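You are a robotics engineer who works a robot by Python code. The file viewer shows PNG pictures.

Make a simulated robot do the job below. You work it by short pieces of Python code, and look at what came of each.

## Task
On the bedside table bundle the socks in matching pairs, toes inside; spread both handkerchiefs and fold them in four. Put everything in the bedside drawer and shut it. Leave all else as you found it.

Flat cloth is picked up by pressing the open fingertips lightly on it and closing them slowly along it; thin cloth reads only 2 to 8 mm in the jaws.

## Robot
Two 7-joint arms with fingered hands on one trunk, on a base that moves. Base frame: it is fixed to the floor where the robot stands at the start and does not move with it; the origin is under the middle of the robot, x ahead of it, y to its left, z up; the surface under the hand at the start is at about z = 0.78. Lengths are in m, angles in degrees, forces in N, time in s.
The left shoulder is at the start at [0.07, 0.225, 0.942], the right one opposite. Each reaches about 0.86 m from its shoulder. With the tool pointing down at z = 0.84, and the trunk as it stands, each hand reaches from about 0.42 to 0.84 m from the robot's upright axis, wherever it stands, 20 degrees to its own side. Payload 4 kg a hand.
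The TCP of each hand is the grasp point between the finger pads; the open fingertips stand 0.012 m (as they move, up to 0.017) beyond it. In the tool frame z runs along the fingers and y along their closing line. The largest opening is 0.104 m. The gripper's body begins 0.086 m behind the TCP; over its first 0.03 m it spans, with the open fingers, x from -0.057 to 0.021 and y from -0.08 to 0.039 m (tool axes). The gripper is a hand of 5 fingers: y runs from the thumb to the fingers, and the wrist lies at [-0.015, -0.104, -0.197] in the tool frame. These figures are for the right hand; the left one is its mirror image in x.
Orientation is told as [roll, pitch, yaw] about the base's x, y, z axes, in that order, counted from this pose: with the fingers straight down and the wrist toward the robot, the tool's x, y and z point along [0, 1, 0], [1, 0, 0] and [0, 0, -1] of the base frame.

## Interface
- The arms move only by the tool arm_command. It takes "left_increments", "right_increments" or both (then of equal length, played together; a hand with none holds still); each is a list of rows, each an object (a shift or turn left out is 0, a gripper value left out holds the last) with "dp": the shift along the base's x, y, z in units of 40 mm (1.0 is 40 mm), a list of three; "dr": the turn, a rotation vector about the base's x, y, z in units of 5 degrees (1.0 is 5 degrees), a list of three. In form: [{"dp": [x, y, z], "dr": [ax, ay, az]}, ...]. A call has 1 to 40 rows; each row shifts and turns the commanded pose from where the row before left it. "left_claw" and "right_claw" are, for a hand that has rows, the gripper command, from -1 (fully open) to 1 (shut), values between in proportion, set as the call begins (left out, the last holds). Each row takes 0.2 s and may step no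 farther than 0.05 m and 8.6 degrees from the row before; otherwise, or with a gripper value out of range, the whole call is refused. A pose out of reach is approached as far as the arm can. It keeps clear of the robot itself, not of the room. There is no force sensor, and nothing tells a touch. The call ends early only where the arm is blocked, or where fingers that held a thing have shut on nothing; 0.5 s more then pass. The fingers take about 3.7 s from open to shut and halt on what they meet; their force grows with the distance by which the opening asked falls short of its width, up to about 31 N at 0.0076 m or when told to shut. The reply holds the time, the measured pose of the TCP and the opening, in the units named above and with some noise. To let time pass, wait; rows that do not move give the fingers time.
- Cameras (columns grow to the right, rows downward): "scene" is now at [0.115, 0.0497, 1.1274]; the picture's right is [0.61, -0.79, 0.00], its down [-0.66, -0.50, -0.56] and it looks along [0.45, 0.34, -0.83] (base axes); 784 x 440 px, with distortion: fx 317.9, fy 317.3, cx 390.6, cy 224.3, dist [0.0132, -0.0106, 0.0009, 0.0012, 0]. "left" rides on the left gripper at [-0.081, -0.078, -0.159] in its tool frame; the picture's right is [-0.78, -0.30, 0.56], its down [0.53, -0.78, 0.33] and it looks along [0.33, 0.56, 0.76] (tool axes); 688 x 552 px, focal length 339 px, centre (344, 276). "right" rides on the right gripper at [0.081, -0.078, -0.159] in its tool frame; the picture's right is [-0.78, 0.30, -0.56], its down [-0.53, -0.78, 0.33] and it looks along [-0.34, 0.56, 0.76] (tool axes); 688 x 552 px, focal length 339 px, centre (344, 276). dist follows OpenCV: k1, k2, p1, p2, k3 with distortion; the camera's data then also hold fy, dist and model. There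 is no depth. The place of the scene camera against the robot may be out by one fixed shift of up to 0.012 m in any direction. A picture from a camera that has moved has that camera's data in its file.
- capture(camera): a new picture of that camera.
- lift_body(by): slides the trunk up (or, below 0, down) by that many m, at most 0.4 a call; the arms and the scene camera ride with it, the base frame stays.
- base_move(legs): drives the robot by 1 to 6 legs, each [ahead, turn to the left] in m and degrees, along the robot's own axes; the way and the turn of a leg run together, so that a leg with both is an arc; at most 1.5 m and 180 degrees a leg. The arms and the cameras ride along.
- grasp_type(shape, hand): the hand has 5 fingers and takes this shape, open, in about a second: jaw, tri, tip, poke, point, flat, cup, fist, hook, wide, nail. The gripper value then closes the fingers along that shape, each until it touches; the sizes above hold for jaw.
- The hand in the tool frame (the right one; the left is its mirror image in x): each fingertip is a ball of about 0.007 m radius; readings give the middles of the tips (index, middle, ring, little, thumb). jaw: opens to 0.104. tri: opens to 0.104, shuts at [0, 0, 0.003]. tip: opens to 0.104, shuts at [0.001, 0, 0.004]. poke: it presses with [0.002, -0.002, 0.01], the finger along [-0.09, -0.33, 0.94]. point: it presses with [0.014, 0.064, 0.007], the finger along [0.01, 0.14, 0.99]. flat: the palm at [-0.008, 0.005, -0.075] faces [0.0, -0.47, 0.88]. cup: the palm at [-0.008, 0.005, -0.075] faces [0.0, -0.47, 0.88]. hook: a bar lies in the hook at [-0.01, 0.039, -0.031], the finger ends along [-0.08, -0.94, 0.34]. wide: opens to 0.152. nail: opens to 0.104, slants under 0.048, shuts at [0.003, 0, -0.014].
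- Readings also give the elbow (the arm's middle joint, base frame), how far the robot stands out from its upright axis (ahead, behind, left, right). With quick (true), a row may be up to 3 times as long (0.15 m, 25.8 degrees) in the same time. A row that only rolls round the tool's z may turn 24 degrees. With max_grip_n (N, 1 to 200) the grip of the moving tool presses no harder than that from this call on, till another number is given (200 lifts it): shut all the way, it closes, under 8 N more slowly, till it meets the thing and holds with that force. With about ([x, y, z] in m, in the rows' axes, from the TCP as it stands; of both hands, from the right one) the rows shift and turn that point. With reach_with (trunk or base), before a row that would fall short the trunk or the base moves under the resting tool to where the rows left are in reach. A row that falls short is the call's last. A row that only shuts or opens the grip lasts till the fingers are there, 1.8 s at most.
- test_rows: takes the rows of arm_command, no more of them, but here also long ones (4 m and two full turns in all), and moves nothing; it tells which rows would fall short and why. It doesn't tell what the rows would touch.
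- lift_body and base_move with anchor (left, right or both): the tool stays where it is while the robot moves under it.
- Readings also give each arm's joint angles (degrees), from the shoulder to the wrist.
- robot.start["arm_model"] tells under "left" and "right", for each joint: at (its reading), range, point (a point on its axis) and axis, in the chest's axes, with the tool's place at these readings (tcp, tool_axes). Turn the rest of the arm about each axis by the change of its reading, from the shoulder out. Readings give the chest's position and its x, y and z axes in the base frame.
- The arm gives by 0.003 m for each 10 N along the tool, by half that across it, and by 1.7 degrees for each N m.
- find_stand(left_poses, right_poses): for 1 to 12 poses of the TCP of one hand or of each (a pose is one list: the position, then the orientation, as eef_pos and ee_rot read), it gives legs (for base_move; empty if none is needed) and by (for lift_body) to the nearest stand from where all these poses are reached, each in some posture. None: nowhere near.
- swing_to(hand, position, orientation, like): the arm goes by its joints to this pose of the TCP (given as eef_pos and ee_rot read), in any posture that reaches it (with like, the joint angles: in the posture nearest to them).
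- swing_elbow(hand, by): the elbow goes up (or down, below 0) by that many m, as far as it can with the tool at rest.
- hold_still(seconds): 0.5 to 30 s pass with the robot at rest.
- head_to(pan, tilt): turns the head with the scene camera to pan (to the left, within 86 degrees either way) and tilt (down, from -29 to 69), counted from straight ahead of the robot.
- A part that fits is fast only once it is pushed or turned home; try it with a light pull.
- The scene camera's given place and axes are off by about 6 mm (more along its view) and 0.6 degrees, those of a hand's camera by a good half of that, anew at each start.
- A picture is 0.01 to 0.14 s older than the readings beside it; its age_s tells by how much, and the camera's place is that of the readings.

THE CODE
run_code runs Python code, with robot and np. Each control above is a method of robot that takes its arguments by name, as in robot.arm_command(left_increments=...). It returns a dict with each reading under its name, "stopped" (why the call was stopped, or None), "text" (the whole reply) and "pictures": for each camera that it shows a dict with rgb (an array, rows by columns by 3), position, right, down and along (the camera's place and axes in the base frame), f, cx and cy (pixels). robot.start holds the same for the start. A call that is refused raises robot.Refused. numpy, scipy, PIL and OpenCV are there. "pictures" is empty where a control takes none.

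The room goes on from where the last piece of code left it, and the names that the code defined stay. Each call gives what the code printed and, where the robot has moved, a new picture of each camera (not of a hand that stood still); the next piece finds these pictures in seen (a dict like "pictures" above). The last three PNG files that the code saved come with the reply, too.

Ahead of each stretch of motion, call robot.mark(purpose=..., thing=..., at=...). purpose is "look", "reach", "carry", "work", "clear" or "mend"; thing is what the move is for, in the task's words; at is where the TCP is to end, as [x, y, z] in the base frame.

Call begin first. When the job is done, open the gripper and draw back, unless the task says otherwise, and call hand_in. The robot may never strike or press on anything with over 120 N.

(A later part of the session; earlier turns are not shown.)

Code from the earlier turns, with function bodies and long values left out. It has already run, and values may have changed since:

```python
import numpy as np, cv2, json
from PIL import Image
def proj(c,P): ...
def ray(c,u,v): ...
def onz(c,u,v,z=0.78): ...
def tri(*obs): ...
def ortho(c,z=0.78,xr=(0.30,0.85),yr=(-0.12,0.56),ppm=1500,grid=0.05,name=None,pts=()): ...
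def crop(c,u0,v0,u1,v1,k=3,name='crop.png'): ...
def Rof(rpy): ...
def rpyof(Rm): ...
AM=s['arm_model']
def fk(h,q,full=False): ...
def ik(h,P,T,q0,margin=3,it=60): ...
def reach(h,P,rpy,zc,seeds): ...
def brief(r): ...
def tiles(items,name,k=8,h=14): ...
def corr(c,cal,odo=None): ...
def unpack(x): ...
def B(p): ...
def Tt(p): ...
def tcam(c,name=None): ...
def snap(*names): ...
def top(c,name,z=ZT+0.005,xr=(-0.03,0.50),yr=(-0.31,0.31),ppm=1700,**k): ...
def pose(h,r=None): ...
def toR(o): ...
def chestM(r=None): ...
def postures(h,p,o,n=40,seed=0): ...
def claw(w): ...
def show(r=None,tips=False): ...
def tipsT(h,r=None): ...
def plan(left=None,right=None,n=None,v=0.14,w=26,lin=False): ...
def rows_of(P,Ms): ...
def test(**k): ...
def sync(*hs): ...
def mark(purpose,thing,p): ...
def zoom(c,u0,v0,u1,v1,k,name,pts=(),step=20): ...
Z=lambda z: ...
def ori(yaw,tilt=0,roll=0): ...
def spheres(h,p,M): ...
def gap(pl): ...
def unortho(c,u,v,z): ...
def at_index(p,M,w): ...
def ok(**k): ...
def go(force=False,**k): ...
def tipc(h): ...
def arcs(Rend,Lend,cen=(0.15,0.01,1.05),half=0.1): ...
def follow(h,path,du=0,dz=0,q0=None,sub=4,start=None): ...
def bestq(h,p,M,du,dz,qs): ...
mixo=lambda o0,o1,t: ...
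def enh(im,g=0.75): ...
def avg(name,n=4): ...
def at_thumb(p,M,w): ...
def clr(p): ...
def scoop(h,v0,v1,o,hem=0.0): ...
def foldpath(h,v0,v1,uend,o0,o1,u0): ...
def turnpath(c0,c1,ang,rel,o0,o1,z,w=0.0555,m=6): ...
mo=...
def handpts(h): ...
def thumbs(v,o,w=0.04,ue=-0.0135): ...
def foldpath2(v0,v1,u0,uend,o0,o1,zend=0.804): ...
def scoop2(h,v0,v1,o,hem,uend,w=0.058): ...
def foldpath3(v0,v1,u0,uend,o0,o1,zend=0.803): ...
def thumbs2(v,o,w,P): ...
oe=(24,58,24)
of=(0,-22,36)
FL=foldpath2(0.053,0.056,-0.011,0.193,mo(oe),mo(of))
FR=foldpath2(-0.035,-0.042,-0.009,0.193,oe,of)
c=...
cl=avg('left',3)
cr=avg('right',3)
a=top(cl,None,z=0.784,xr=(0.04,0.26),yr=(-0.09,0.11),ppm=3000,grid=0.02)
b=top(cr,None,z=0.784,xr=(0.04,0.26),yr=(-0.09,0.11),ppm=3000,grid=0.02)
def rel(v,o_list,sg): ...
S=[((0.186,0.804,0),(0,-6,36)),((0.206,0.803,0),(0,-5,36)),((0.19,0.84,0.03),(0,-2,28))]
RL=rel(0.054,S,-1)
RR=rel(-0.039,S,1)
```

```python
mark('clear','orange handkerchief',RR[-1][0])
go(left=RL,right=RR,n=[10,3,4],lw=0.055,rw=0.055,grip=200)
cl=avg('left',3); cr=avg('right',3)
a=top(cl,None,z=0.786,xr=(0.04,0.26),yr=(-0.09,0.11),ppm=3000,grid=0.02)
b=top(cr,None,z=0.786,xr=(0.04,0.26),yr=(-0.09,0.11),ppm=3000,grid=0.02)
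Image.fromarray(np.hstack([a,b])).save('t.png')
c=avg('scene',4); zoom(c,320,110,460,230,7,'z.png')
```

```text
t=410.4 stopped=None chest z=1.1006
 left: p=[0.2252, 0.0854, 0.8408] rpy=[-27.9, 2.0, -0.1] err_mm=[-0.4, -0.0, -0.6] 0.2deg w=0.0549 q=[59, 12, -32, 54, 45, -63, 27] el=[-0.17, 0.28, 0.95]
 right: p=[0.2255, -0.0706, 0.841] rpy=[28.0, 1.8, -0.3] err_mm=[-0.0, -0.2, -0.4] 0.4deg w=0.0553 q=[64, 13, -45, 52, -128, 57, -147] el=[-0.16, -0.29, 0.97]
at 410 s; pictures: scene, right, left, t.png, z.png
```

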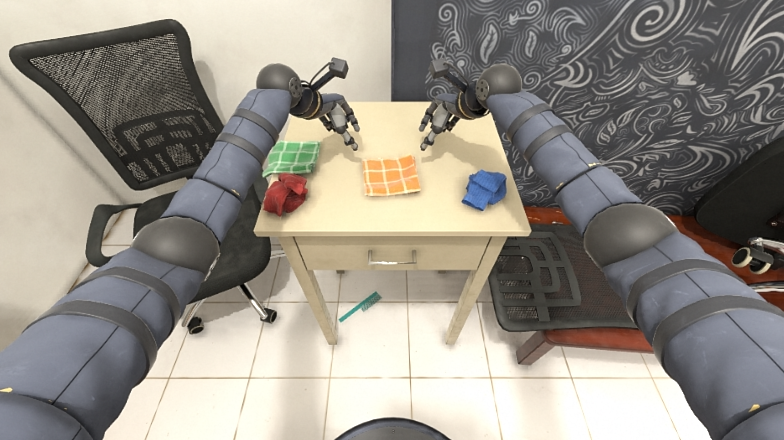

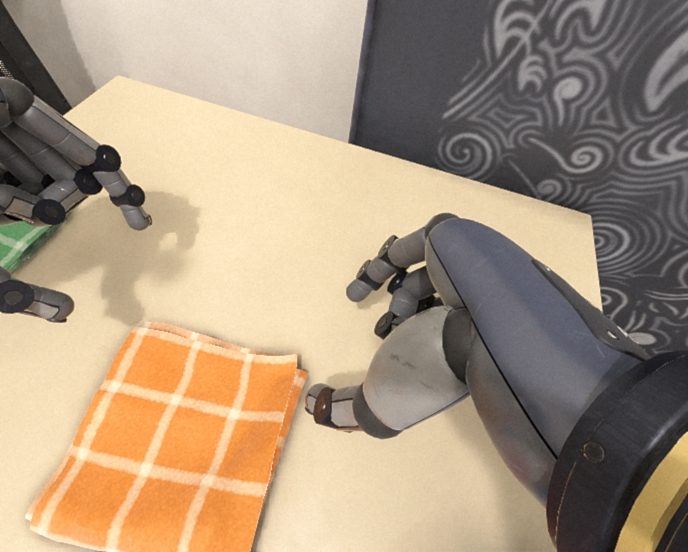

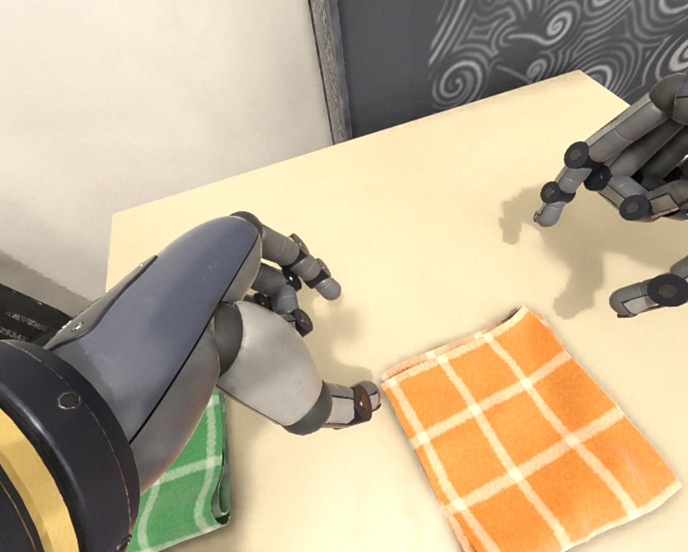

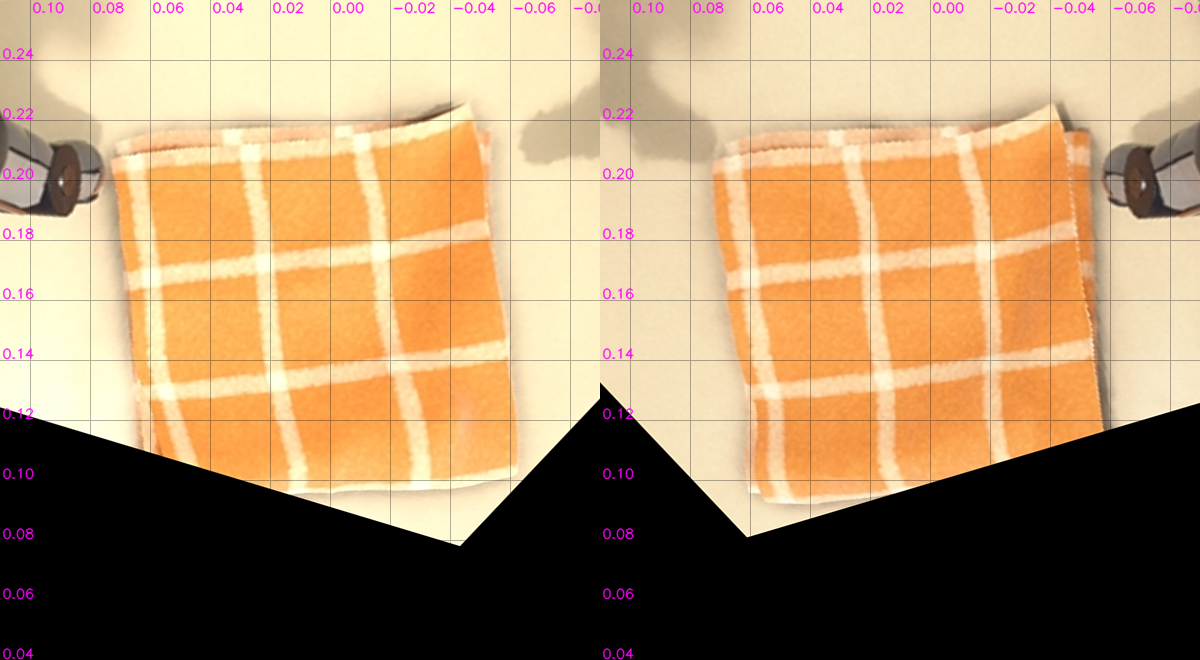

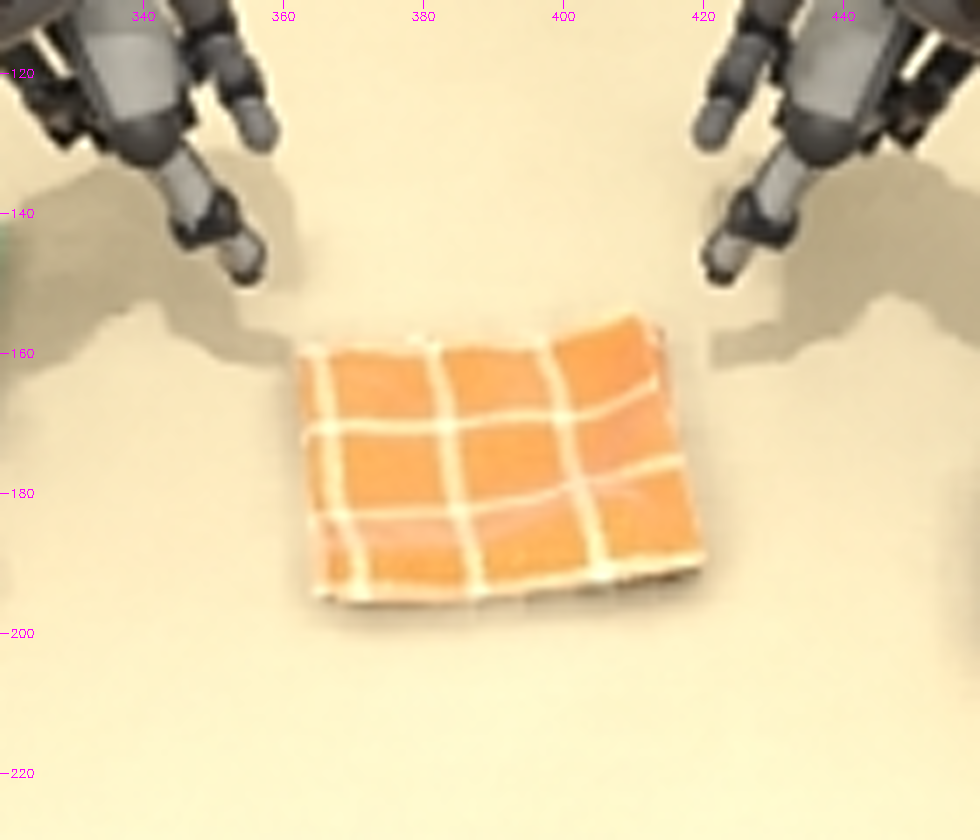

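```python
for h in ('right','left'):
    sg=-1 if h=='right' else 1
    for du,dz in ((0,0),(0,-0.1),(-0.08,0),(-0.08,-0.1)):
        for o in ((0,25,30),(0,25,45),(0,35,45),(0,45,45),(0,35,55),(0,45,30),(20,35,30),(30,35,20)):
            M=ori(*(o if h=='right' else mo(o)))
            path=[((0.0,sg*0.06,0.86),ori(*((0,10,30) if h=='right' else mo((0,10,30))))),((-0.08,sg*0.06,0.76),M),((-0.017,sg*0.02,0.681),M),((-0.14,sg*0.02,0.681),M),((-0.27,sg*0.02,0.681),M)]
            r=follow(h,path,du,dz)
            print(h,du,dz,o,[int(x[0]) for x in r],r[2][1],r[4][1],r[4][2])
```

```text
] [4, 23, -36, 96, -158, 11, -140] [-42, 23, -29, 120, -161, -2, -161] [-0.65, -0.34, 0.86]
right 0 0 (0, 35, 45) [1, 1, 1, 1, 1] [2, 22, -37, 93, -160, -2, -145] [-40, 25, -32, 115, -161, -16, -166] [-0.64, -0.36, 0.86]
right 0 0 (0, 45, 45) [1, 1, 1, 1, 0] [3, 22, -39, 87, -157, -15, -154] [-36, 28, -37, 108, -161, -29, -169] [-0.62, -0.37, 0.85]
right 0 0 (0, 35, 55) [1, 1, 1, 1, 1] [10, 28, -47, 86, -161, -15, -130] [-32, 33, -39, 110, -161, -24, -154] [-0.6, -0.39, 0.85]
right 0 0 (0, 45, 30) [1, 0, 0, 0, 0] [-6, 11, -27, 94, -161, -4, -169] [-40, 24, -31, 111, -161, -24, -169] [-0.64, -0.35, 0.86]
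right 0 0 (20, 35, 30) [1, 1, 1, 1, 0] [16, 32, -52, 94, -160, 2, -143] [-33, 34, -36, 120, -161, -4, -169] [-0.6, -0.4, 0.86]
right 0 0 (30, 35, 20) [1, 1, 1, 1, 0] [20, 35, -57, 95, -160, 5, -146] [-27, 40, -39, 122, -161, 1, -169] [-0.57, -0.43, 0.86]
right 0 -0.1 (0, 25, 30) [1, 0, 0, 0, 0] [-8, -18, -5, 118, -161, 53, -169] [-50, 16, -21, 141, -161, 19, -169] [-0.69, -0.31, 0.78]
right 0 -0.1 (0, 25, 45) [1, 1, 1, 1, 1] [6, 24, -32, 113, -161, 29, -133] [-50, 19, -24, 140, -161, 15, -166] [-0.69, -0.32, 0.78]
right 0 -0.1 (0, 35, 45) [1, 1, 1, 1, 0] [1, 21, -30, 111, -159, 17, -145] [-49, 24, -27, 135, -161, -1, -169] [-0.68, -0.35, 0.79]
right 0 -0.1 (0, 45, 45) [1, 1, 1, 1, 0] [0, 22, -31, 107, -157, 4, -155] [-44, 30, -31, 129, -161, -15, -169] [-0.65, -0.38, 0.78]
right 0 -0.1 (0, 35, 55) [1, 1, 1, 1, 1] [9, 31, -40, 105, -160, 2, -129] [-41, 33, -31, 131, -161, -9, -156] [-0.63, -0.4, 0.78]
right 0 -0.1 (0, 45, 30) [1, 0, 0, 0, 0] [-7, 10, -22, 112, -161, 15, -169] [-47, 27, -26, 133, -161, -8, -169] [-0.67, -0.37, 0.79]
right 0 -0.1 (20, 35, 30) [1, 1, 1, 1, 0] [20, 38, -49, 111, -161, 18, -134] [-40, 34, -28, 140, -161, 13, -169] [-0.62, -0.4, 0.77]
right 0 -0.1 (30, 35, 20) [1, 1, 1, 1, 0] [26, 40, -54, 111, -158, 20, -140] [-33, 39, -31, 141, -161, 17, -169] [-0.59, -0.43, 0.77]
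right -0.08 0 (0, 25, 30) [1, 0, 0, 0, 0] [7, 0, -17, 89, -161, 29, -169] [-34, 12, -22, 121, -161, 17, -169] [-0.7, -0.28, 0.82]
right -0.08 0 (0, 25, 45) [1, 1, 1, 1, 1] [21, 23, -47, 81, -160, 6, -127] [-29, 22, -28, 117, -161, 7, -154] [-0.67, -0.34, 0.82]
right -0.08 0 (0, 35, 45) [1, 1, 1, 1, 1] [17, 21, -43, 78, -160, -5, -138] [-28, 23, -31, 112, -161, -8, -160] [-0.67, -0.35, 0.82]
right -0.08 0 (0, 45, 45) [1, 1, 1, 1, 1] [17, 19, -44, 73, -160, -18, -145] [-26, 25, -35, 106, -161, -21, -164] [-0.66, -0.35, 0.82]
right -0.08 0 (0, 35, 55) [1, 1, 1, 1, 1] [25, 24, -55, 70, -159, -19, -123] [-20, 31, -39, 106, -161, -18, -146] [-0.62, -0.39, 0.82]
right -0.08 0 (0, 45, 30) [1, 0, 0, 0, 0] [6, 7, -27, 81, -161, -3, -169] [-30, 20, -29, 109, -161, -15, -169] [-0.68, -0.33, 0.82]
right -0.08 0 (20, 35, 30) [1, 1, 1, 1, 1] [33, 30, -64, 78, -152, -4, -139] [-20, 32, -37, 116, -161, 3, -163] [-0.62, -0.39, 0.83]
right -0.08 0 (30, 35, 20) [1, 1, 1, 1, 1] [38, 31, -70, 79, -146, -2, -148] [-18, 34, -38, 118, -161, 8, -169] [-0.61, -0.4, 0.83]
right -0.08 -0.1 (0, 25, 30) [1, 0, 0, 0, 0] [7, -16, -3, 103, -161, 51, -169] [-34, 8, -19, 139, -161, 36, -169] [-0.71, -0.27, 0.72]
right -0.08 -0.1 (0, 25, 45) [1, 1, 1, 1, 1] [24, 28, -44, 98, -161, 22, -121] [-32, 17, -23, 136, -161, 26, -157] [-0.69, -0.31, 0.72]
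right -0.08 -0.1 (0, 35, 45) [1, 1, 1, 1, 1] [18, 24, -38, 96, -161, 13, -134] [-33, 20, -25, 132, -161, 10, -162] [-0.69, -0.33, 0.73]
right -0.08 -0.1 (0, 45, 45) [1, 1, 1, 1, 1] [15, 22, -37, 93, -159, 1, -145] [-32, 24, -28, 127, -161, -4, -166] [-0.69, -0.35, 0.73]
right -0.08 -0.1 (0, 35, 55) [1, 1, 1, 1, 1] [25, 30, -49, 90, -153, -2, -127] [-26, 32, -31, 127, -161, -1, -146] [-0.65, -0.39, 0.74]
right -0.08 -0.1 (0, 45, 30) [1, 0, 0, 0, 0] [6, 6, -22, 99, -161, 16, -169] [-35, 21, -24, 130, -161, 3, -169] [-0.7, -0.33, 0.73]
right -0.08 -0.1 (20, 35, 30) [1, 1, 1, 1, 1] [34, 34, -55, 95, -143, 12, -146] [-23, 32, -30, 135, -161, 21, -161] [-0.63, -0.39, 0.73]
right -0.08 -0.1 (30, 35, 20) [1, 1, 1, 1, 1] [38, 35, -59, 95, -136, 15, -157] [-19, 34, -32, 136, -161, 26, -166] [-0.61, -0.4, 0.73]
left 0 0 (0, 25, 30) [1, 1, 1, 1, 1] [2, 19, -36, 104, -10, -28, 58] [-49, 12, -27, 125, -41, -10, 58] [-0.69, 0.29, 0.88]
left 0 0 (0, 25, 45) [1, 1, 1, 1, 1] [4, 25, -37, 97, 15, -10, 49] [-44, 22, -27, 120, -2, 2, 39] [-0.65, 0.34, 0.87]
left 0 0 (0, 35, 45) [1, 1, 1, 1, 1] [1, 22, -35, 93, 5, 2, 49] [-44, 20, -26, 115, -5, 16, 35] [-0.66, 0.33, 0.86]
left 0 0 (0, 45, 45) [1, 1, 1, 1, 1] [-1, 18, -31, 88, -3, 14, 47] [-43, 18, -25, 109, -8, 29, 32] [-0.66, 0.32, 0.86]
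left 0 0 (0, 35, 55) [1, 1, 1, 1, 1] [9, 29, -46, 86, 22, 15, 47] [-34, 32, -37, 110, 16, 24, 29] [-0.6, 0.39, 0.85]
left 0 0 (0, 45, 30) [1, 1, 1, 1, 1] [-10, 5, -21, 95, -34, 2, 56] [-55, -4, -14, 113, -39, 28, 40] [-0.71, 0.2, 0.89]
left 0 0 (20, 35, 30) [1, 1, 1, 1, 1] [14, 33, -50, 95, 25, -2, 32] [-37, 32, -33, 121, 8, 4, 19] [-0.61, 0.39, 0.86]
left 0 0 (30, 35, 20) [1, 1, 1, 1, 1] [18, 35, -54, 96, 28, -6, 25] [-35, 34, -34, 123, 6, -2, 14] [-0.6, 0.4, 0.86]
left 0 -0.1 (0, 25, 30) [1, 1, 1, 1, 0] [10, 25, -39, 119, -3, -46, 60] [-45, 23, -40, 141, -53, -29, 71] [-0.66, 0.34, 0.77]
left 0 -0.1 (0, 25, 45) [1, 1, 1, 1, 1] [5, 26, -32, 114, 18, -28, 50] [-48, 25, -27, 140, -8, -13, 45] [-0.67, 0.36, 0.78]
left 0 -0.1 (0, 35, 45) [1, 1, 1, 1, 1] [2, 26, -32, 112, 9, -16, 49] [-50, 23, -26, 135, -10, 1, 39] [-0.68, 0.34, 0.79]
left 0 -0.1 (0, 45, 45) [1, 1, 1, 1, 1] [-1, 23, -31, 108, 1, -3, 48] [-51, 21, -25, 130, -12, 15, 35] [-0.68, 0.33, 0.79]
left 0 -0.1 (0, 35, 55) [1, 1, 1, 1, 1] [7, 32, -38, 106, 30, -2, 41] [-43, 33, -29, 131, 15, 10, 28] [-0.63, 0.4, 0.78]
left 0 -0.1 (0, 45, 30) [1, 1, 1, 1, 1] [-3, 18, -32, 114, -31, -20, 64] [-63, -2, -20, 133, -55, 17, 54] [-0.74, 0.21, 0.83]
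left 0 -0.1 (20, 35, 30) [1, 1, 1, 1, 1] [13, 34, -40, 111, 32, -20, 27] [-41, 34, -29, 141, 5, -12, 23] [-0.62, 0.4, 0.78]
left 0 -0.1 (30, 35, 20) [1, 1, 1, 1, 0] [17, 36, -42, 112, 36, -24, 19] [-37, 37, -32, 141, -1, -15, 23] [-0.6, 0.42, 0.78]
left -0.08 0 (0, 25, 30) [1, 1, 1, 1, 1] [14, 16, -35, 90, 2, -25, 50] [-33, 15, -29, 122, -23, -20, 50] [-0.69, 0.3, 0.82]
left -0.08 0 (0, 25, 45) [1, 1, 1, 1, 1] [18, 23, -42, 82, 33, -7, 37] [-29, 22, -28, 117, 15, -6, 30] [-0.67, 0.34, 0.82]
left -0.08 0 (0, 35, 45) [1, 1, 1, 1, 1] [17, 22, -43, 79, 24, 5, 39] [-29, 23, -29, 112, 13, 8, 26] [-0.67, 0.34, 0.82]
left -0.08 0 (0, 45, 45) [1, 1, 1, 1, 1] [15, 19, -41, 73, 16, 17, 39] [-28, 23, -31, 106, 10, 21, 23] [-0.66, 0.34, 0.82]
left -0.08 0 (0, 35, 55) [1, 1, 1, 1, 1] [29, 28, -64, 70, 43, 22, 42] [-15, 37, -47, 106, 43, 22, 14] [-0.59, 0.41, 0.83]
left -0.08 0 (0, 45, 30) [1, 1, 1, 1, 1] [4, 6, -23, 82, -19, 2, 47] [-40, 2, -19, 111, -26, 15, 36] [-0.73, 0.23, 0.84]
left -0.08 0 (20, 35, 30) [1, 1, 1, 1, 1] [34, 32, -66, 79, 52, 5, 20] [-22, 32, -35, 116, 33, -3, 3] [-0.62, 0.39, 0.83]
left -0.08 0 (30, 35, 20) [1, 1, 1, 1, 1] [38, 33, -71, 80, 58, 3, 9] [-21, 32, -35, 118, 32, -9, -3] [-0.62, 0.39, 0.83]
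left -0.08 -0.1 (0, 25, 30) [1, 1, 1, 1, 1] [20, 20, -37, 104, 6, -42, 53] [-24, 24, -39, 140, -26, -43, 59] [-0.64, 0.35, 0.72]
left -0.08 -0.1 (0, 25, 45) [1, 1, 1, 1, 1] [18, 22, -33, 99, 30, -26, 40] [-31, 23, -26, 136, 6, -23, 40] [-0.67, 0.35, 0.73]
left -0.08 -0.1 (0, 35, 45) [1, 1, 1, 1, 1] [16, 23, -35, 97, 25, -13, 39] [-33, 23, -26, 132, 6, -9, 33] [-0.69, 0.34, 0.73]
left -0.08 -0.1 (0, 45, 45) [1, 1, 1, 1, 1] [14, 23, -35, 94, 18, -1, 39] [-34, 23, -26, 127, 5, 5, 27] [-0.69, 0.34, 0.74]
left -0.08 -0.1 (0, 35, 55) [1, 1, 1, 1, 1] [25, 32, -50, 91, 52, 3, 29] [-27, 32, -30, 127, 37, 1, 15] [-0.65, 0.39, 0.74]
left -0.08 -0.1 (0, 45, 30) [1, 1, 1, 1, 1] [9, 14, -30, 101, -17, -17, 54] [-42, 9, -25, 131, -37, -4, 48] [-0.74, 0.27, 0.74]
left -0.08 -0.1 (20, 35, 30) [1, 1, 1, 1, 1] [26, 30, -43, 96, 52, -18, 12] [-25, 31, -28, 135, 21, -21, 17] [-0.64, 0.39, 0.73]
left -0.08 -0.1 (30, 35, 20) [1, 1, 1, 1, 1] [28, 31, -44, 96, 55, -22, 3] [-21, 34, -30, 137, 20, -26, 13] [-0.62, 0.4, 0.73]
at 410 s; pictures: none, as the robot has not moved
```

```python
for h in ('right','left'):
    sg=-1 if h=='right' else 1
    for o in ((0,0,30),(20,0,20),(20,10,30),(30,0,15),(45,0,10),(45,10,20),(60,0,0),(60,0,15),(80,0,0),(0,0,10),(20,0,0)):
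        oo=o if h=='right' else mo(o); M=ori(*oo); s=''
        for (u,z) in ((-0.05,0.78),(-0.07,0.67),(-0.15,0.67),(-0.19,0.78)):
            path=[((0.0,sg*0.06,0.86),ori(*((10,10,35) if h=='right' else mo((10,10,35))))),((u,sg*0.09,0.82),M),((u,sg*0.09,z),M)]
            r=follow(h,path); s+=f" {int(all(x[0] for x in r))}{r[-1][1]}"
        print(h,o,s)
```

```text
right (0, 0, 30)  1[23, 41, -41, 123, -148, 63, -115] 1[12, 39, -45, 112, -159, 47, -116] 0[-17, 21, -20, 124, -161, 54, -144] 0[6, 52, -44, 141, -161, 59, -103]
right (20, 0, 20)  1[34, 43, -48, 118, -133, 63, -137] 1[23, 41, -53, 109, -143, 49, -141] 1[12, 47, -53, 122, -154, 49, -131] 0[36, 59, -70, 141, -150, 58, -112]
right (20, 10, 30)  1[24, 48, -44, 117, -128, 43, -144] 1[16, 45, -49, 106, -132, 28, -151] 1[3, 50, -47, 118, -149, 26, -139] 0[16, 65, -58, 140, -161, 36, -111]
right (30, 0, 15)  1[38, 43, -51, 116, -128, 63, -149] 1[27, 41, -56, 107, -137, 50, -152] 1[18, 47, -56, 121, -149, 50, -143] 0[31, 56, -61, 141, -144, 62, -128]
right (45, 0, 10)  1[43, 43, -55, 112, -119, 63, -167] 1[36, 43, -64, 105, -126, 47, -169] 1[24, 48, -60, 119, -138, 50, -161] 0[30, 53, -56, 139, -134, 64, -150]
right (45, 10, 20)  0[87, 51, -116, 110, -90, 14, -169] 1[76, 45, -124, 100, -97, 0, -169] 1[31, 55, -73, 114, -121, 24, -169] 1[19, 61, -49, 135, -123, 42, -161]
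right (60, 0, 0)  1[82, 47, -103, 112, -110, 38, -169] 1[62, 45, -97, 105, -125, 34, -169] 1[37, 49, -76, 119, -139, 46, -169] 0[36, 53, -62, 139, -133, 65, -164]
right (60, 0, 15)  0[104, 43, -131, 108, -87, 20, -169] 0[93, 29, -144, 95, -161, -8, -86] 1[73, 47, -117, 111, -109, 20, -169] 1[46, 57, -70, 131, -111, 52, -169]
right (80, 0, 0)  0[112, 30, -144, 112, -104, 7, -169] 0[95, 27, -144, 101, -102, 1, -169] 0[87, 39, -134, 114, -127, 13, -165] 1[102, 47, -132, 133, -118, 24, -165]
right (0, 0, 10)  1[35, 35, -53, 123, -158, 85, -115] 0[82, 32, -128, 114, -161, 58, -59] 0[91, 17, -144, 125, -161, 68, -36] 0[51, 42, -86, 141, -161, 93, -85]
right (20, 0, 0)  1[41, 37, -58, 121, -151, 81, -134] 0[64, 39, -105, 113, -161, 58, -101] 0[89, 31, -139, 125, -161, 60, -72] 0[33, 39, -66, 141, -161, 93, -122]
left (0, 0, 30)  1[13, 32, -27, 123, 31, -69, 53] 1[2, 31, -30, 113, 24, -51, 49] 0[-13, 32, -27, 124, 16, -50, 51] 0[-15, 26, -16, 141, 26, -70, 43]
left (20, 0, 20)  1[23, 36, -33, 118, 44, -71, 34] 1[12, 35, -37, 110, 37, -55, 28] 1[0, 40, -36, 123, 28, -54, 35] 0[-5, 29, -19, 141, 34, -81, 28]
left (20, 10, 30)  1[13, 38, -27, 118, 52, -53, 25] 1[4, 36, -31, 107, 52, -37, 14] 1[-9, 41, -30, 119, 42, -33, 21] 0[-14, 46, -20, 141, 38, -48, 35]
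left (30, 0, 15)  1[27, 37, -37, 116, 49, -72, 24] 1[16, 36, -40, 108, 42, -57, 18] 1[5, 41, -40, 122, 33, -56, 25] 0[0, 34, -24, 141, 37, -81, 24]
left (45, 0, 10)  1[32, 38, -40, 113, 57, -72, 8] 1[22, 37, -44, 105, 51, -58, 1] 1[11, 42, -44, 120, 42, -56, 9] 0[12, 44, -35, 139, 46, -75, 19]
left (45, 10, 20)  1[25, 40, -33, 110, 71, -60, -3] 1[15, 37, -37, 100, 70, -48, -16] 1[3, 44, -36, 114, 63, -43, -9] 1[2, 52, -29, 136, 59, -53, 9]
left (60, 0, 0)  1[36, 39, -45, 113, 59, -71, -7] 1[25, 38, -49, 106, 51, -57, -13] 1[15, 43, -50, 120, 42, -57, -5] 0[16, 44, -40, 140, 46, -76, 4]
left (60, 0, 15)  1[37, 36, -41, 103, 74, -74, -12] 1[27, 35, -44, 96, 70, -63, -22] 1[16, 41, -44, 112, 64, -60, -14] 1[19, 48, -38, 131, 66, -70, 2]
left (80, 0, 0)  1[41, 38, -47, 105, 74, -74, -31] 1[31, 36, -51, 99, 69, -62, -40] 1[21, 43, -51, 114, 61, -59, -31] 1[26, 48, -46, 134, 65, -71, -16]
left (0, 0, 10)  1[25, 29, -41, 124, 17, -89, 55] 1[14, 30, -46, 115, 7, -71, 58] 0[-3, 28, -40, 127, -3, -73, 54] 0[-17, -20, -17, 141, -20, -92, 0]
left (20, 0, 0)  1[31, 32, -46, 122, 25, -85, 37] 1[20, 33, -51, 114, 14, -69, 39] 0[7, 35, -50, 126, 4, -72, 41] 0[-14, -20, -16, 141, -15, -97, -22]
at 410 s; pictures: none, as the robot has not moved
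```

```python
od=(8,0,24)
R1=[((0.19,-0.02,0.832),ori(5,0,25)),((0.170,0.004,0.810),ori(*od)),((0.169,0.004,0.7925),ori(*od))]
L1=[((0.13,0.17,0.885),ori(-3,10,-34)),((-0.03,0.20,0.865),ori(0,30,-42)),((-0.10,0.19,0.79),ori(0,45,-45))]
print(ok(left=L1,right=R1,n=[5,5,5]))
print(follow('right',R1+[((0.044,0.004,0.7925),ori(*od))]))
```

```text
(True, 'every row is in reach', np.float64(0.103))
[(True, [60, 12, -48, 62, -132, 59, -143], [-0.17, -0.28, 0.95]), (True, [58, 11, -50, 64, -134, 58, -143], [-0.17, -0.28, 0.94]), (True, [57, 11, -51, 63, -134, 56, -143], [-0.18, -0.28, 0.93]), (True, [44, 22, -52, 98, -145, 67, -125], [-0.23, -0.34, 0.88])]
at 410 s; pictures: scene
```

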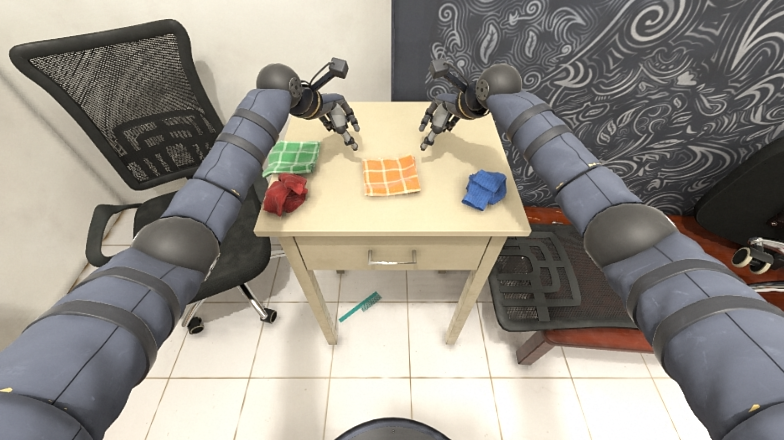

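```python
mark('reach','orange handkerchief',R1[-1][0])
go(left=L1,right=R1,n=[5,5,5],lw=0.036,tips=True)
```

```text
t=413.9 stopped=None chest z=1.1007
 left: p=[-0.1007, 0.1892, 0.7904] rpy=[-45.3, -45.1, 0.4] err_mm=[-0.7, -0.8, 0.4] 0.3deg w=0.0343 q=[-27, 21, 9, 117, 114, -32, -60] el=[-0.58, 0.34, 0.82]
    tips [[-0.0001, 0.0241, 0.0034], [0.0095, -0.0031, -0.0475], [0.0248, -0.0071, -0.0552], [0.0361, -0.008, -0.0613], [0.0006, -0.0259, 0.0027]] low z [0.7988, 0.8, 0.7933, 0.7901, 0.7634]
 right: p=[0.1693, 0.004, 0.7942] rpy=[24.0, -0.3, 8.1] err_mm=[0.3, 0.0, 1.7] 0.3deg w=0.0553 q=[58, 12, -55, 63, -132, 54, -141] el=[-0.17, -0.28, 0.94]
    tips [[0.0002, 0.0339, 0.0052], [-0.008, -0.004, -0.0476], [-0.0249, -0.0072, -0.055], [-0.0361, -0.0082, -0.0622], [-0.0003, -0.0353, 0.0038]] low z [0.7827, 0.8274, 0.8273, 0.8293, 0.7834]
at 414 s; pictures: scene, right, left
```

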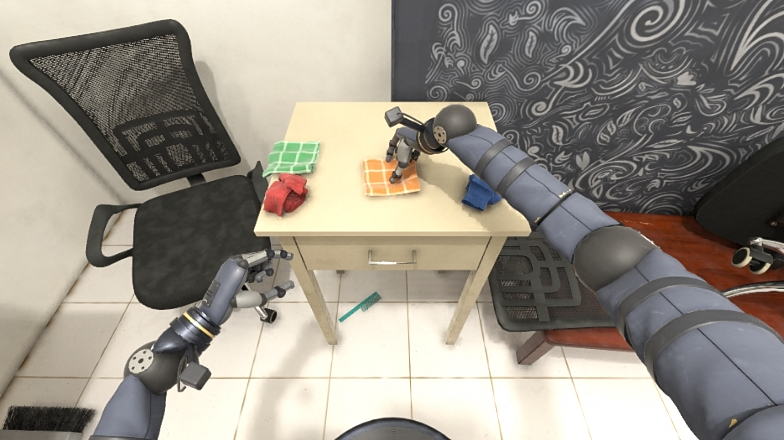

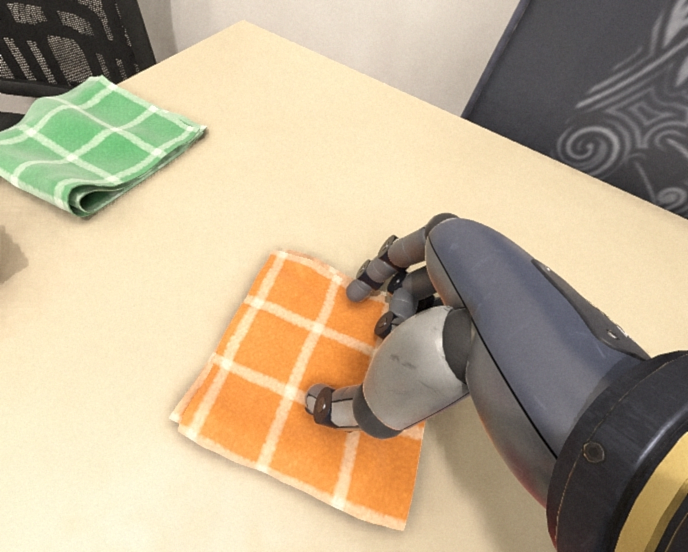

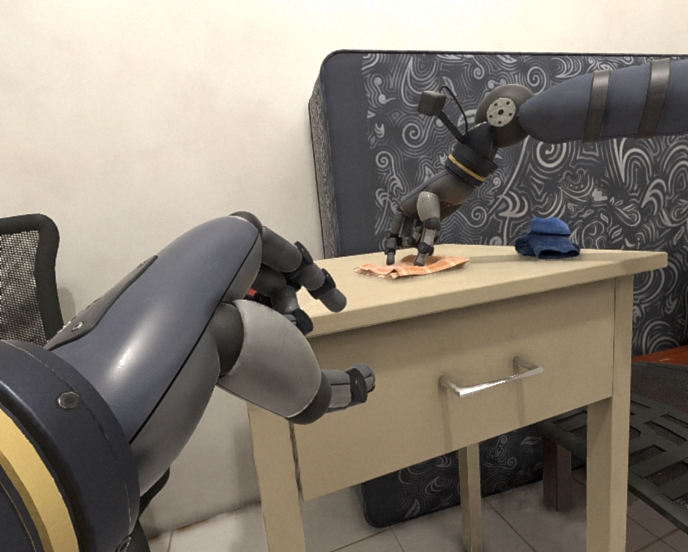

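```python
mark('carry','orange handkerchief',(0.045,0.004,0.7925))
go(right=[((0.045,0.004,0.7925),ori(*od))],n=[9])
cl=avg('left',3); cr=avg('right',3)
top(cr,'t.png',z=0.788,xr=(-0.06,0.16),yr=(-0.10,0.12),ppm=3500,grid=0.02)
zoom(cl,330,200,560,400,4,'z.png')
```

```text
t=416.2 stopped=None chest z=1.1013
 left: p=[-0.1004, 0.1894, 0.7903] rpy=[-45.3, -45.0, 0.3] err_mm=[-0.4, -0.6, 0.3] 0.2deg w=0.0343 q=[-27, 21, 9, 117, 114, -32, -60] el=[-0.58, 0.34, 0.82]
 right: p=[0.0451, 0.0041, 0.7942] rpy=[24.0, -0.3, 8.1] err_mm=[0.1, 0.1, 1.7] 0.3deg w=0.0553 q=[47, 24, -56, 98, -143, 64, -122] el=[-0.23, -0.35, 0.9]
at 416 s; pictures: scene, right, t.png, z.png
```

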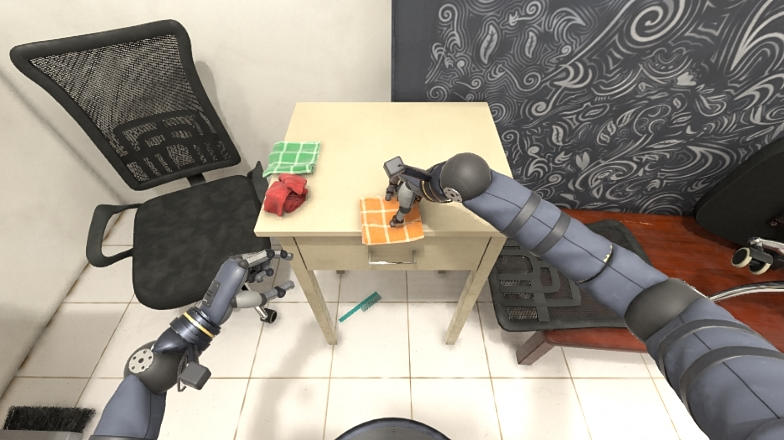

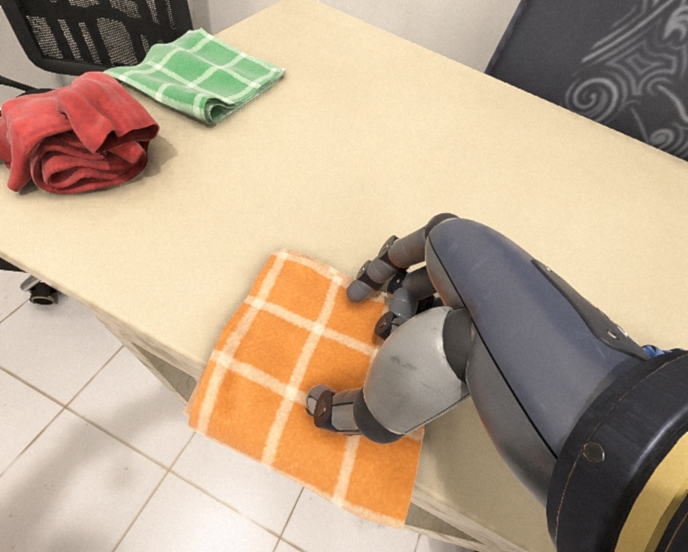

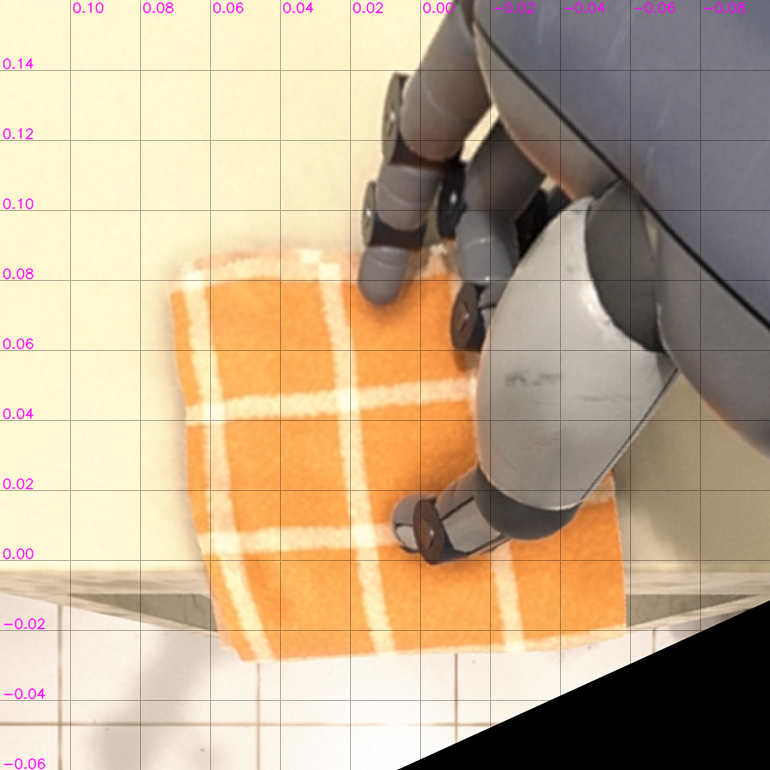

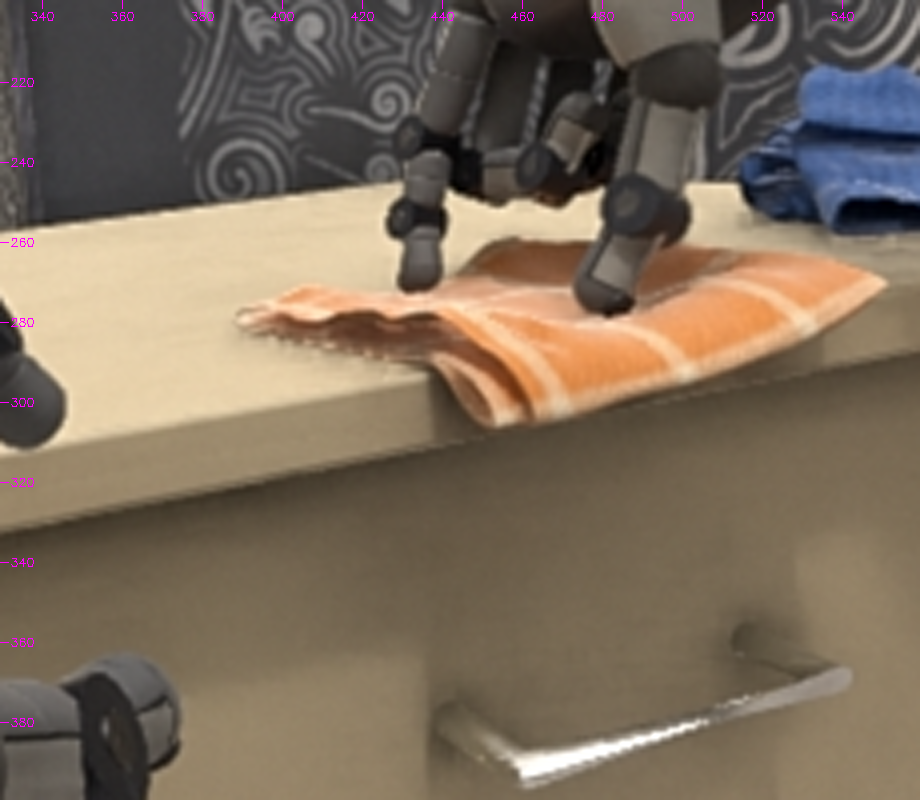

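```python
w=0.055
def th(u,v,z,o): M=ori(*o); return (at_thumb((u,v,z),M,w),M)
R2=[th(0.006,-0.001,0.812,(9,3,24)),th(-0.04,-0.003,0.812,(15,26,25)),th(-0.058,-0.003,0.775,(22,50,25)),th(-0.036,-0.001,0.750,oe),th(-0.017,0.0,0.752,oe)]
print([p.round(3) for p,_ in R2]); print(ok(right=R2,n=[3,5,5,4,3]))
print(follow('right',R2+[th(-0.014,0,0.783,oe)]))
```

```text
[array([0.041, 0.003, 0.817]), array([-0.01 ,  0.004,  0.83 ]), array([-0.038,  0.004,  0.804]), array([-0.02 ,  0.005,  0.782]), array([-0.001,  0.006,  0.784])]
(True, 'every row is in reach', np.float64(0.163))
[(True, [48, 25, -56, 102, -144, 65, -121], [-0.23, -0.35, 0.9]), (True, [16, 19, -34, 119, -161, 53, -147], [-0.35, -0.32, 0.8]), (True, [4, 26, -37, 113, -158, 10, -162], [-0.42, -0.36, 0.8]), (True, [8, 27, -42, 102, -158, -8, -163], [-0.4, -0.37, 0.81]), (True, [12, 27, -44, 99, -158, -8, -162], [-0.38, -0.36, 0.81]), (True, [12, 27, -42, 104, -157, -3, -162], [-0.38, -0.37, 0.81])]
at 416 s; pictures: scene
```

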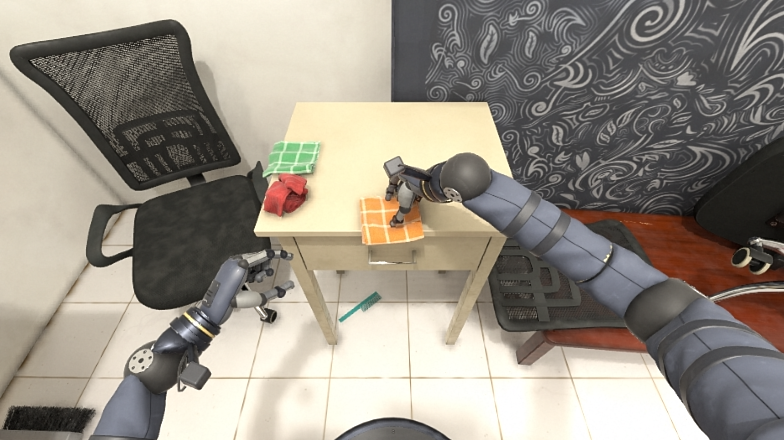

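```python
pl=plan(right=R2,n=[3,5,5,4,3])['right']; hp=handpts('right')
print(np.round([min(clr(p+M@q) for q in hp) for p,M in zip(*pl)],3))
mark('reach','orange handkerchief',R2[-1][0])
try:
    go(right=R2,n=[3,5,5,4,3],tips=True)
except RuntimeError as e: print(e)
cl=avg('left',3); zoom(cl,330,200,600,420,4,'z.png')
```

```text
[0.007 0.014 0.024 0.03  0.033 0.034 0.037 0.042 0.047 0.049 0.05  0.052
 0.051 0.047 0.042 0.035 0.029 0.027 0.026 0.018 0.014]
t=421.0 stopped=None chest z=1.1008
 left: p=[-0.1003, 0.1894, 0.7902] rpy=[-45.2, -45.0, 0.2] err_mm=[-0.3, -0.6, 0.2] 0.1deg w=0.0343 q=[-27, 21, 9, 117, 114, -32, -60] el=[-0.58, 0.34, 0.82]
    tips [[-0.0001, 0.0241, 0.0034], [0.0095, -0.0031, -0.0475], [0.0248, -0.0071, -0.0552], [0.0361, -0.008, -0.0613], [0.0006, -0.0259, 0.0027]] low z [0.7986, 0.7999, 0.7932, 0.79, 0.7632]
 right: p=[-0.001, 0.006, 0.7841] rpy=[24.4, -58.1, 23.7] err_mm=[0.5, 0.4, 0.5] 0.2deg w=0.056 q=[11, 26, -42, 99, -164, -8, -156] el=[-0.39, -0.36, 0.81]
    tips [[-0.0002, 0.035, 0.0037], [-0.008, -0.004, -0.0476], [-0.0249, -0.0072, -0.055], [-0.0361, -0.0082, -0.0622], [-0.0003, -0.0353, 0.0038]] low z [0.805, 0.7949, 0.792, 0.7922, 0.7452]
at 421 s; pictures: scene, right, z.png
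```

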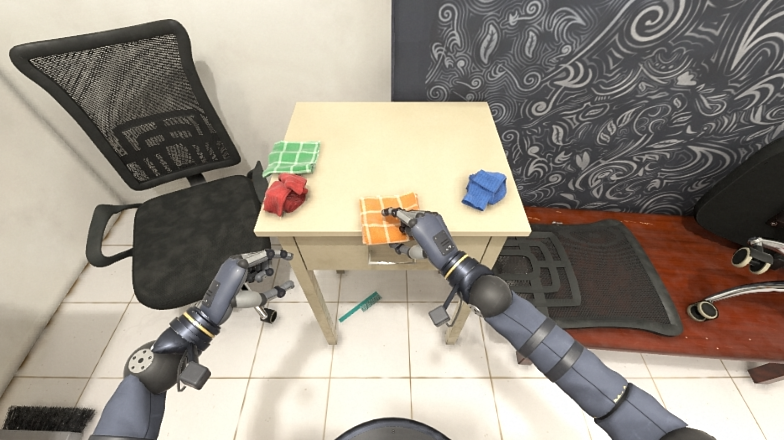

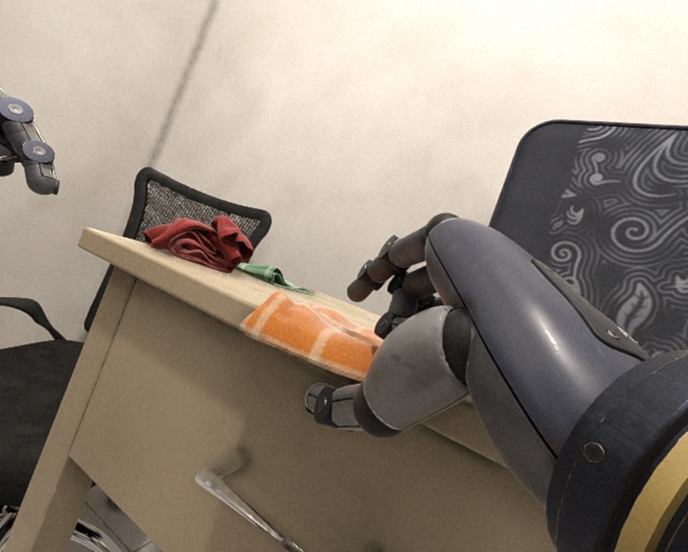

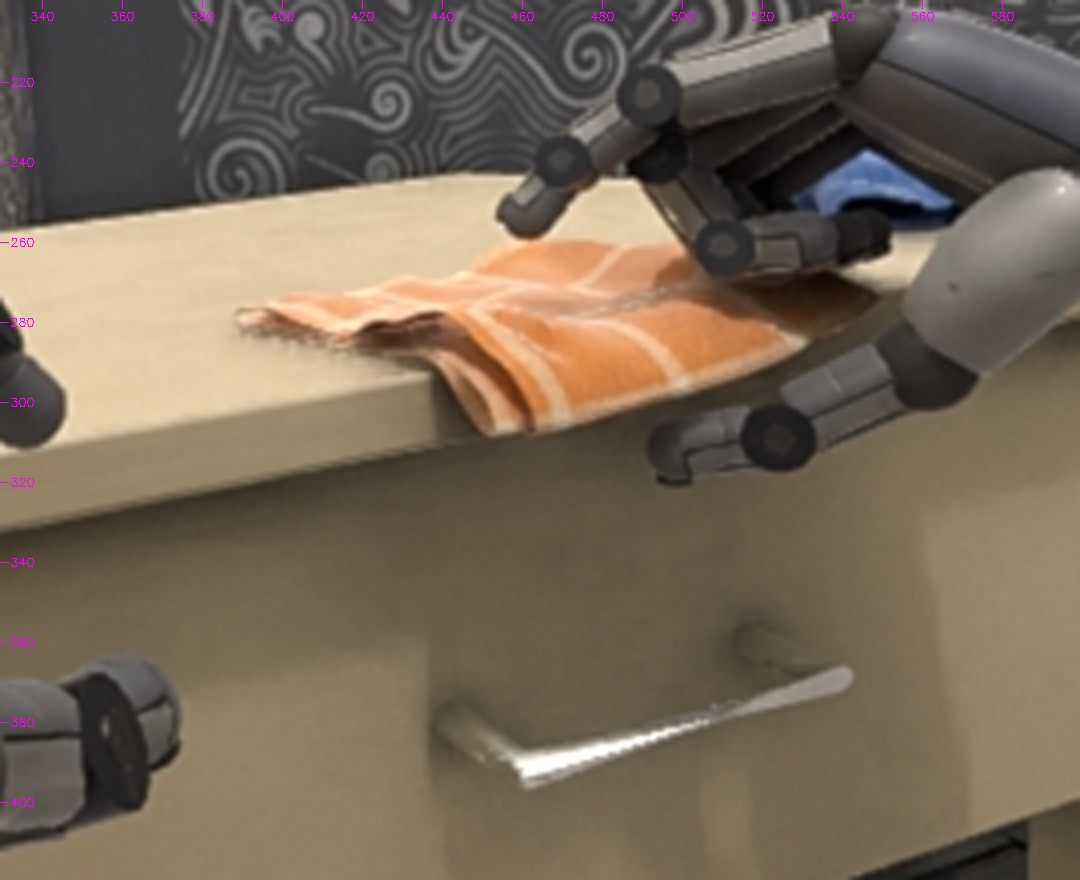

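```python
R3=[th(-0.0138,0.0,0.762,oe),th(-0.0135,0.0,0.782,oe)]
go(right=R3,n=[2,4],tips=True)
cl=avg('left',3); zoom(cl,330,200,600,420,4,'z.png')
cr=avg('right',3); zoom(cr,220,240,460,460,4,'z2.png')
```

```text
t=422.5 stopped=None chest z=1.1008
 left: p=[-0.1003, 0.1894, 0.7902] rpy=[-45.3, -45.0, 0.3] err_mm=[-0.3, -0.6, 0.2] 0.2deg w=0.0343 q=[-27, 21, 9, 117, 114, -32, -60] el=[-0.58, 0.34, 0.82]
    tips [[-0.0001, 0.0241, 0.0034], [0.0095, -0.0031, -0.0475], [0.0248, -0.0071, -0.0552], [0.0361, -0.008, -0.0613], [0.0006, -0.0259, 0.0027]] low z [0.7986, 0.7999, 0.7932, 0.7899, 0.7632]
 right: p=[0.0025, 0.0061, 0.8144] rpy=[24.3, -58.0, 23.7] err_mm=[0.5, 0.5, 0.8] 0.2deg w=0.056 q=[12, 27, -41, 104, -163, -3, -155] el=[-0.38, -0.37, 0.81]
    tips [[-0.0002, 0.035, 0.0037], [-0.008, -0.004, -0.0476], [-0.0249, -0.0072, -0.055], [-0.0361, -0.0082, -0.0622], [-0.0003, -0.0353, 0.0038]] low z [0.8353, 0.8253, 0.8224, 0.8226, 0.7756]
at 423 s; pictures: scene, right, z.png, z2.png
```

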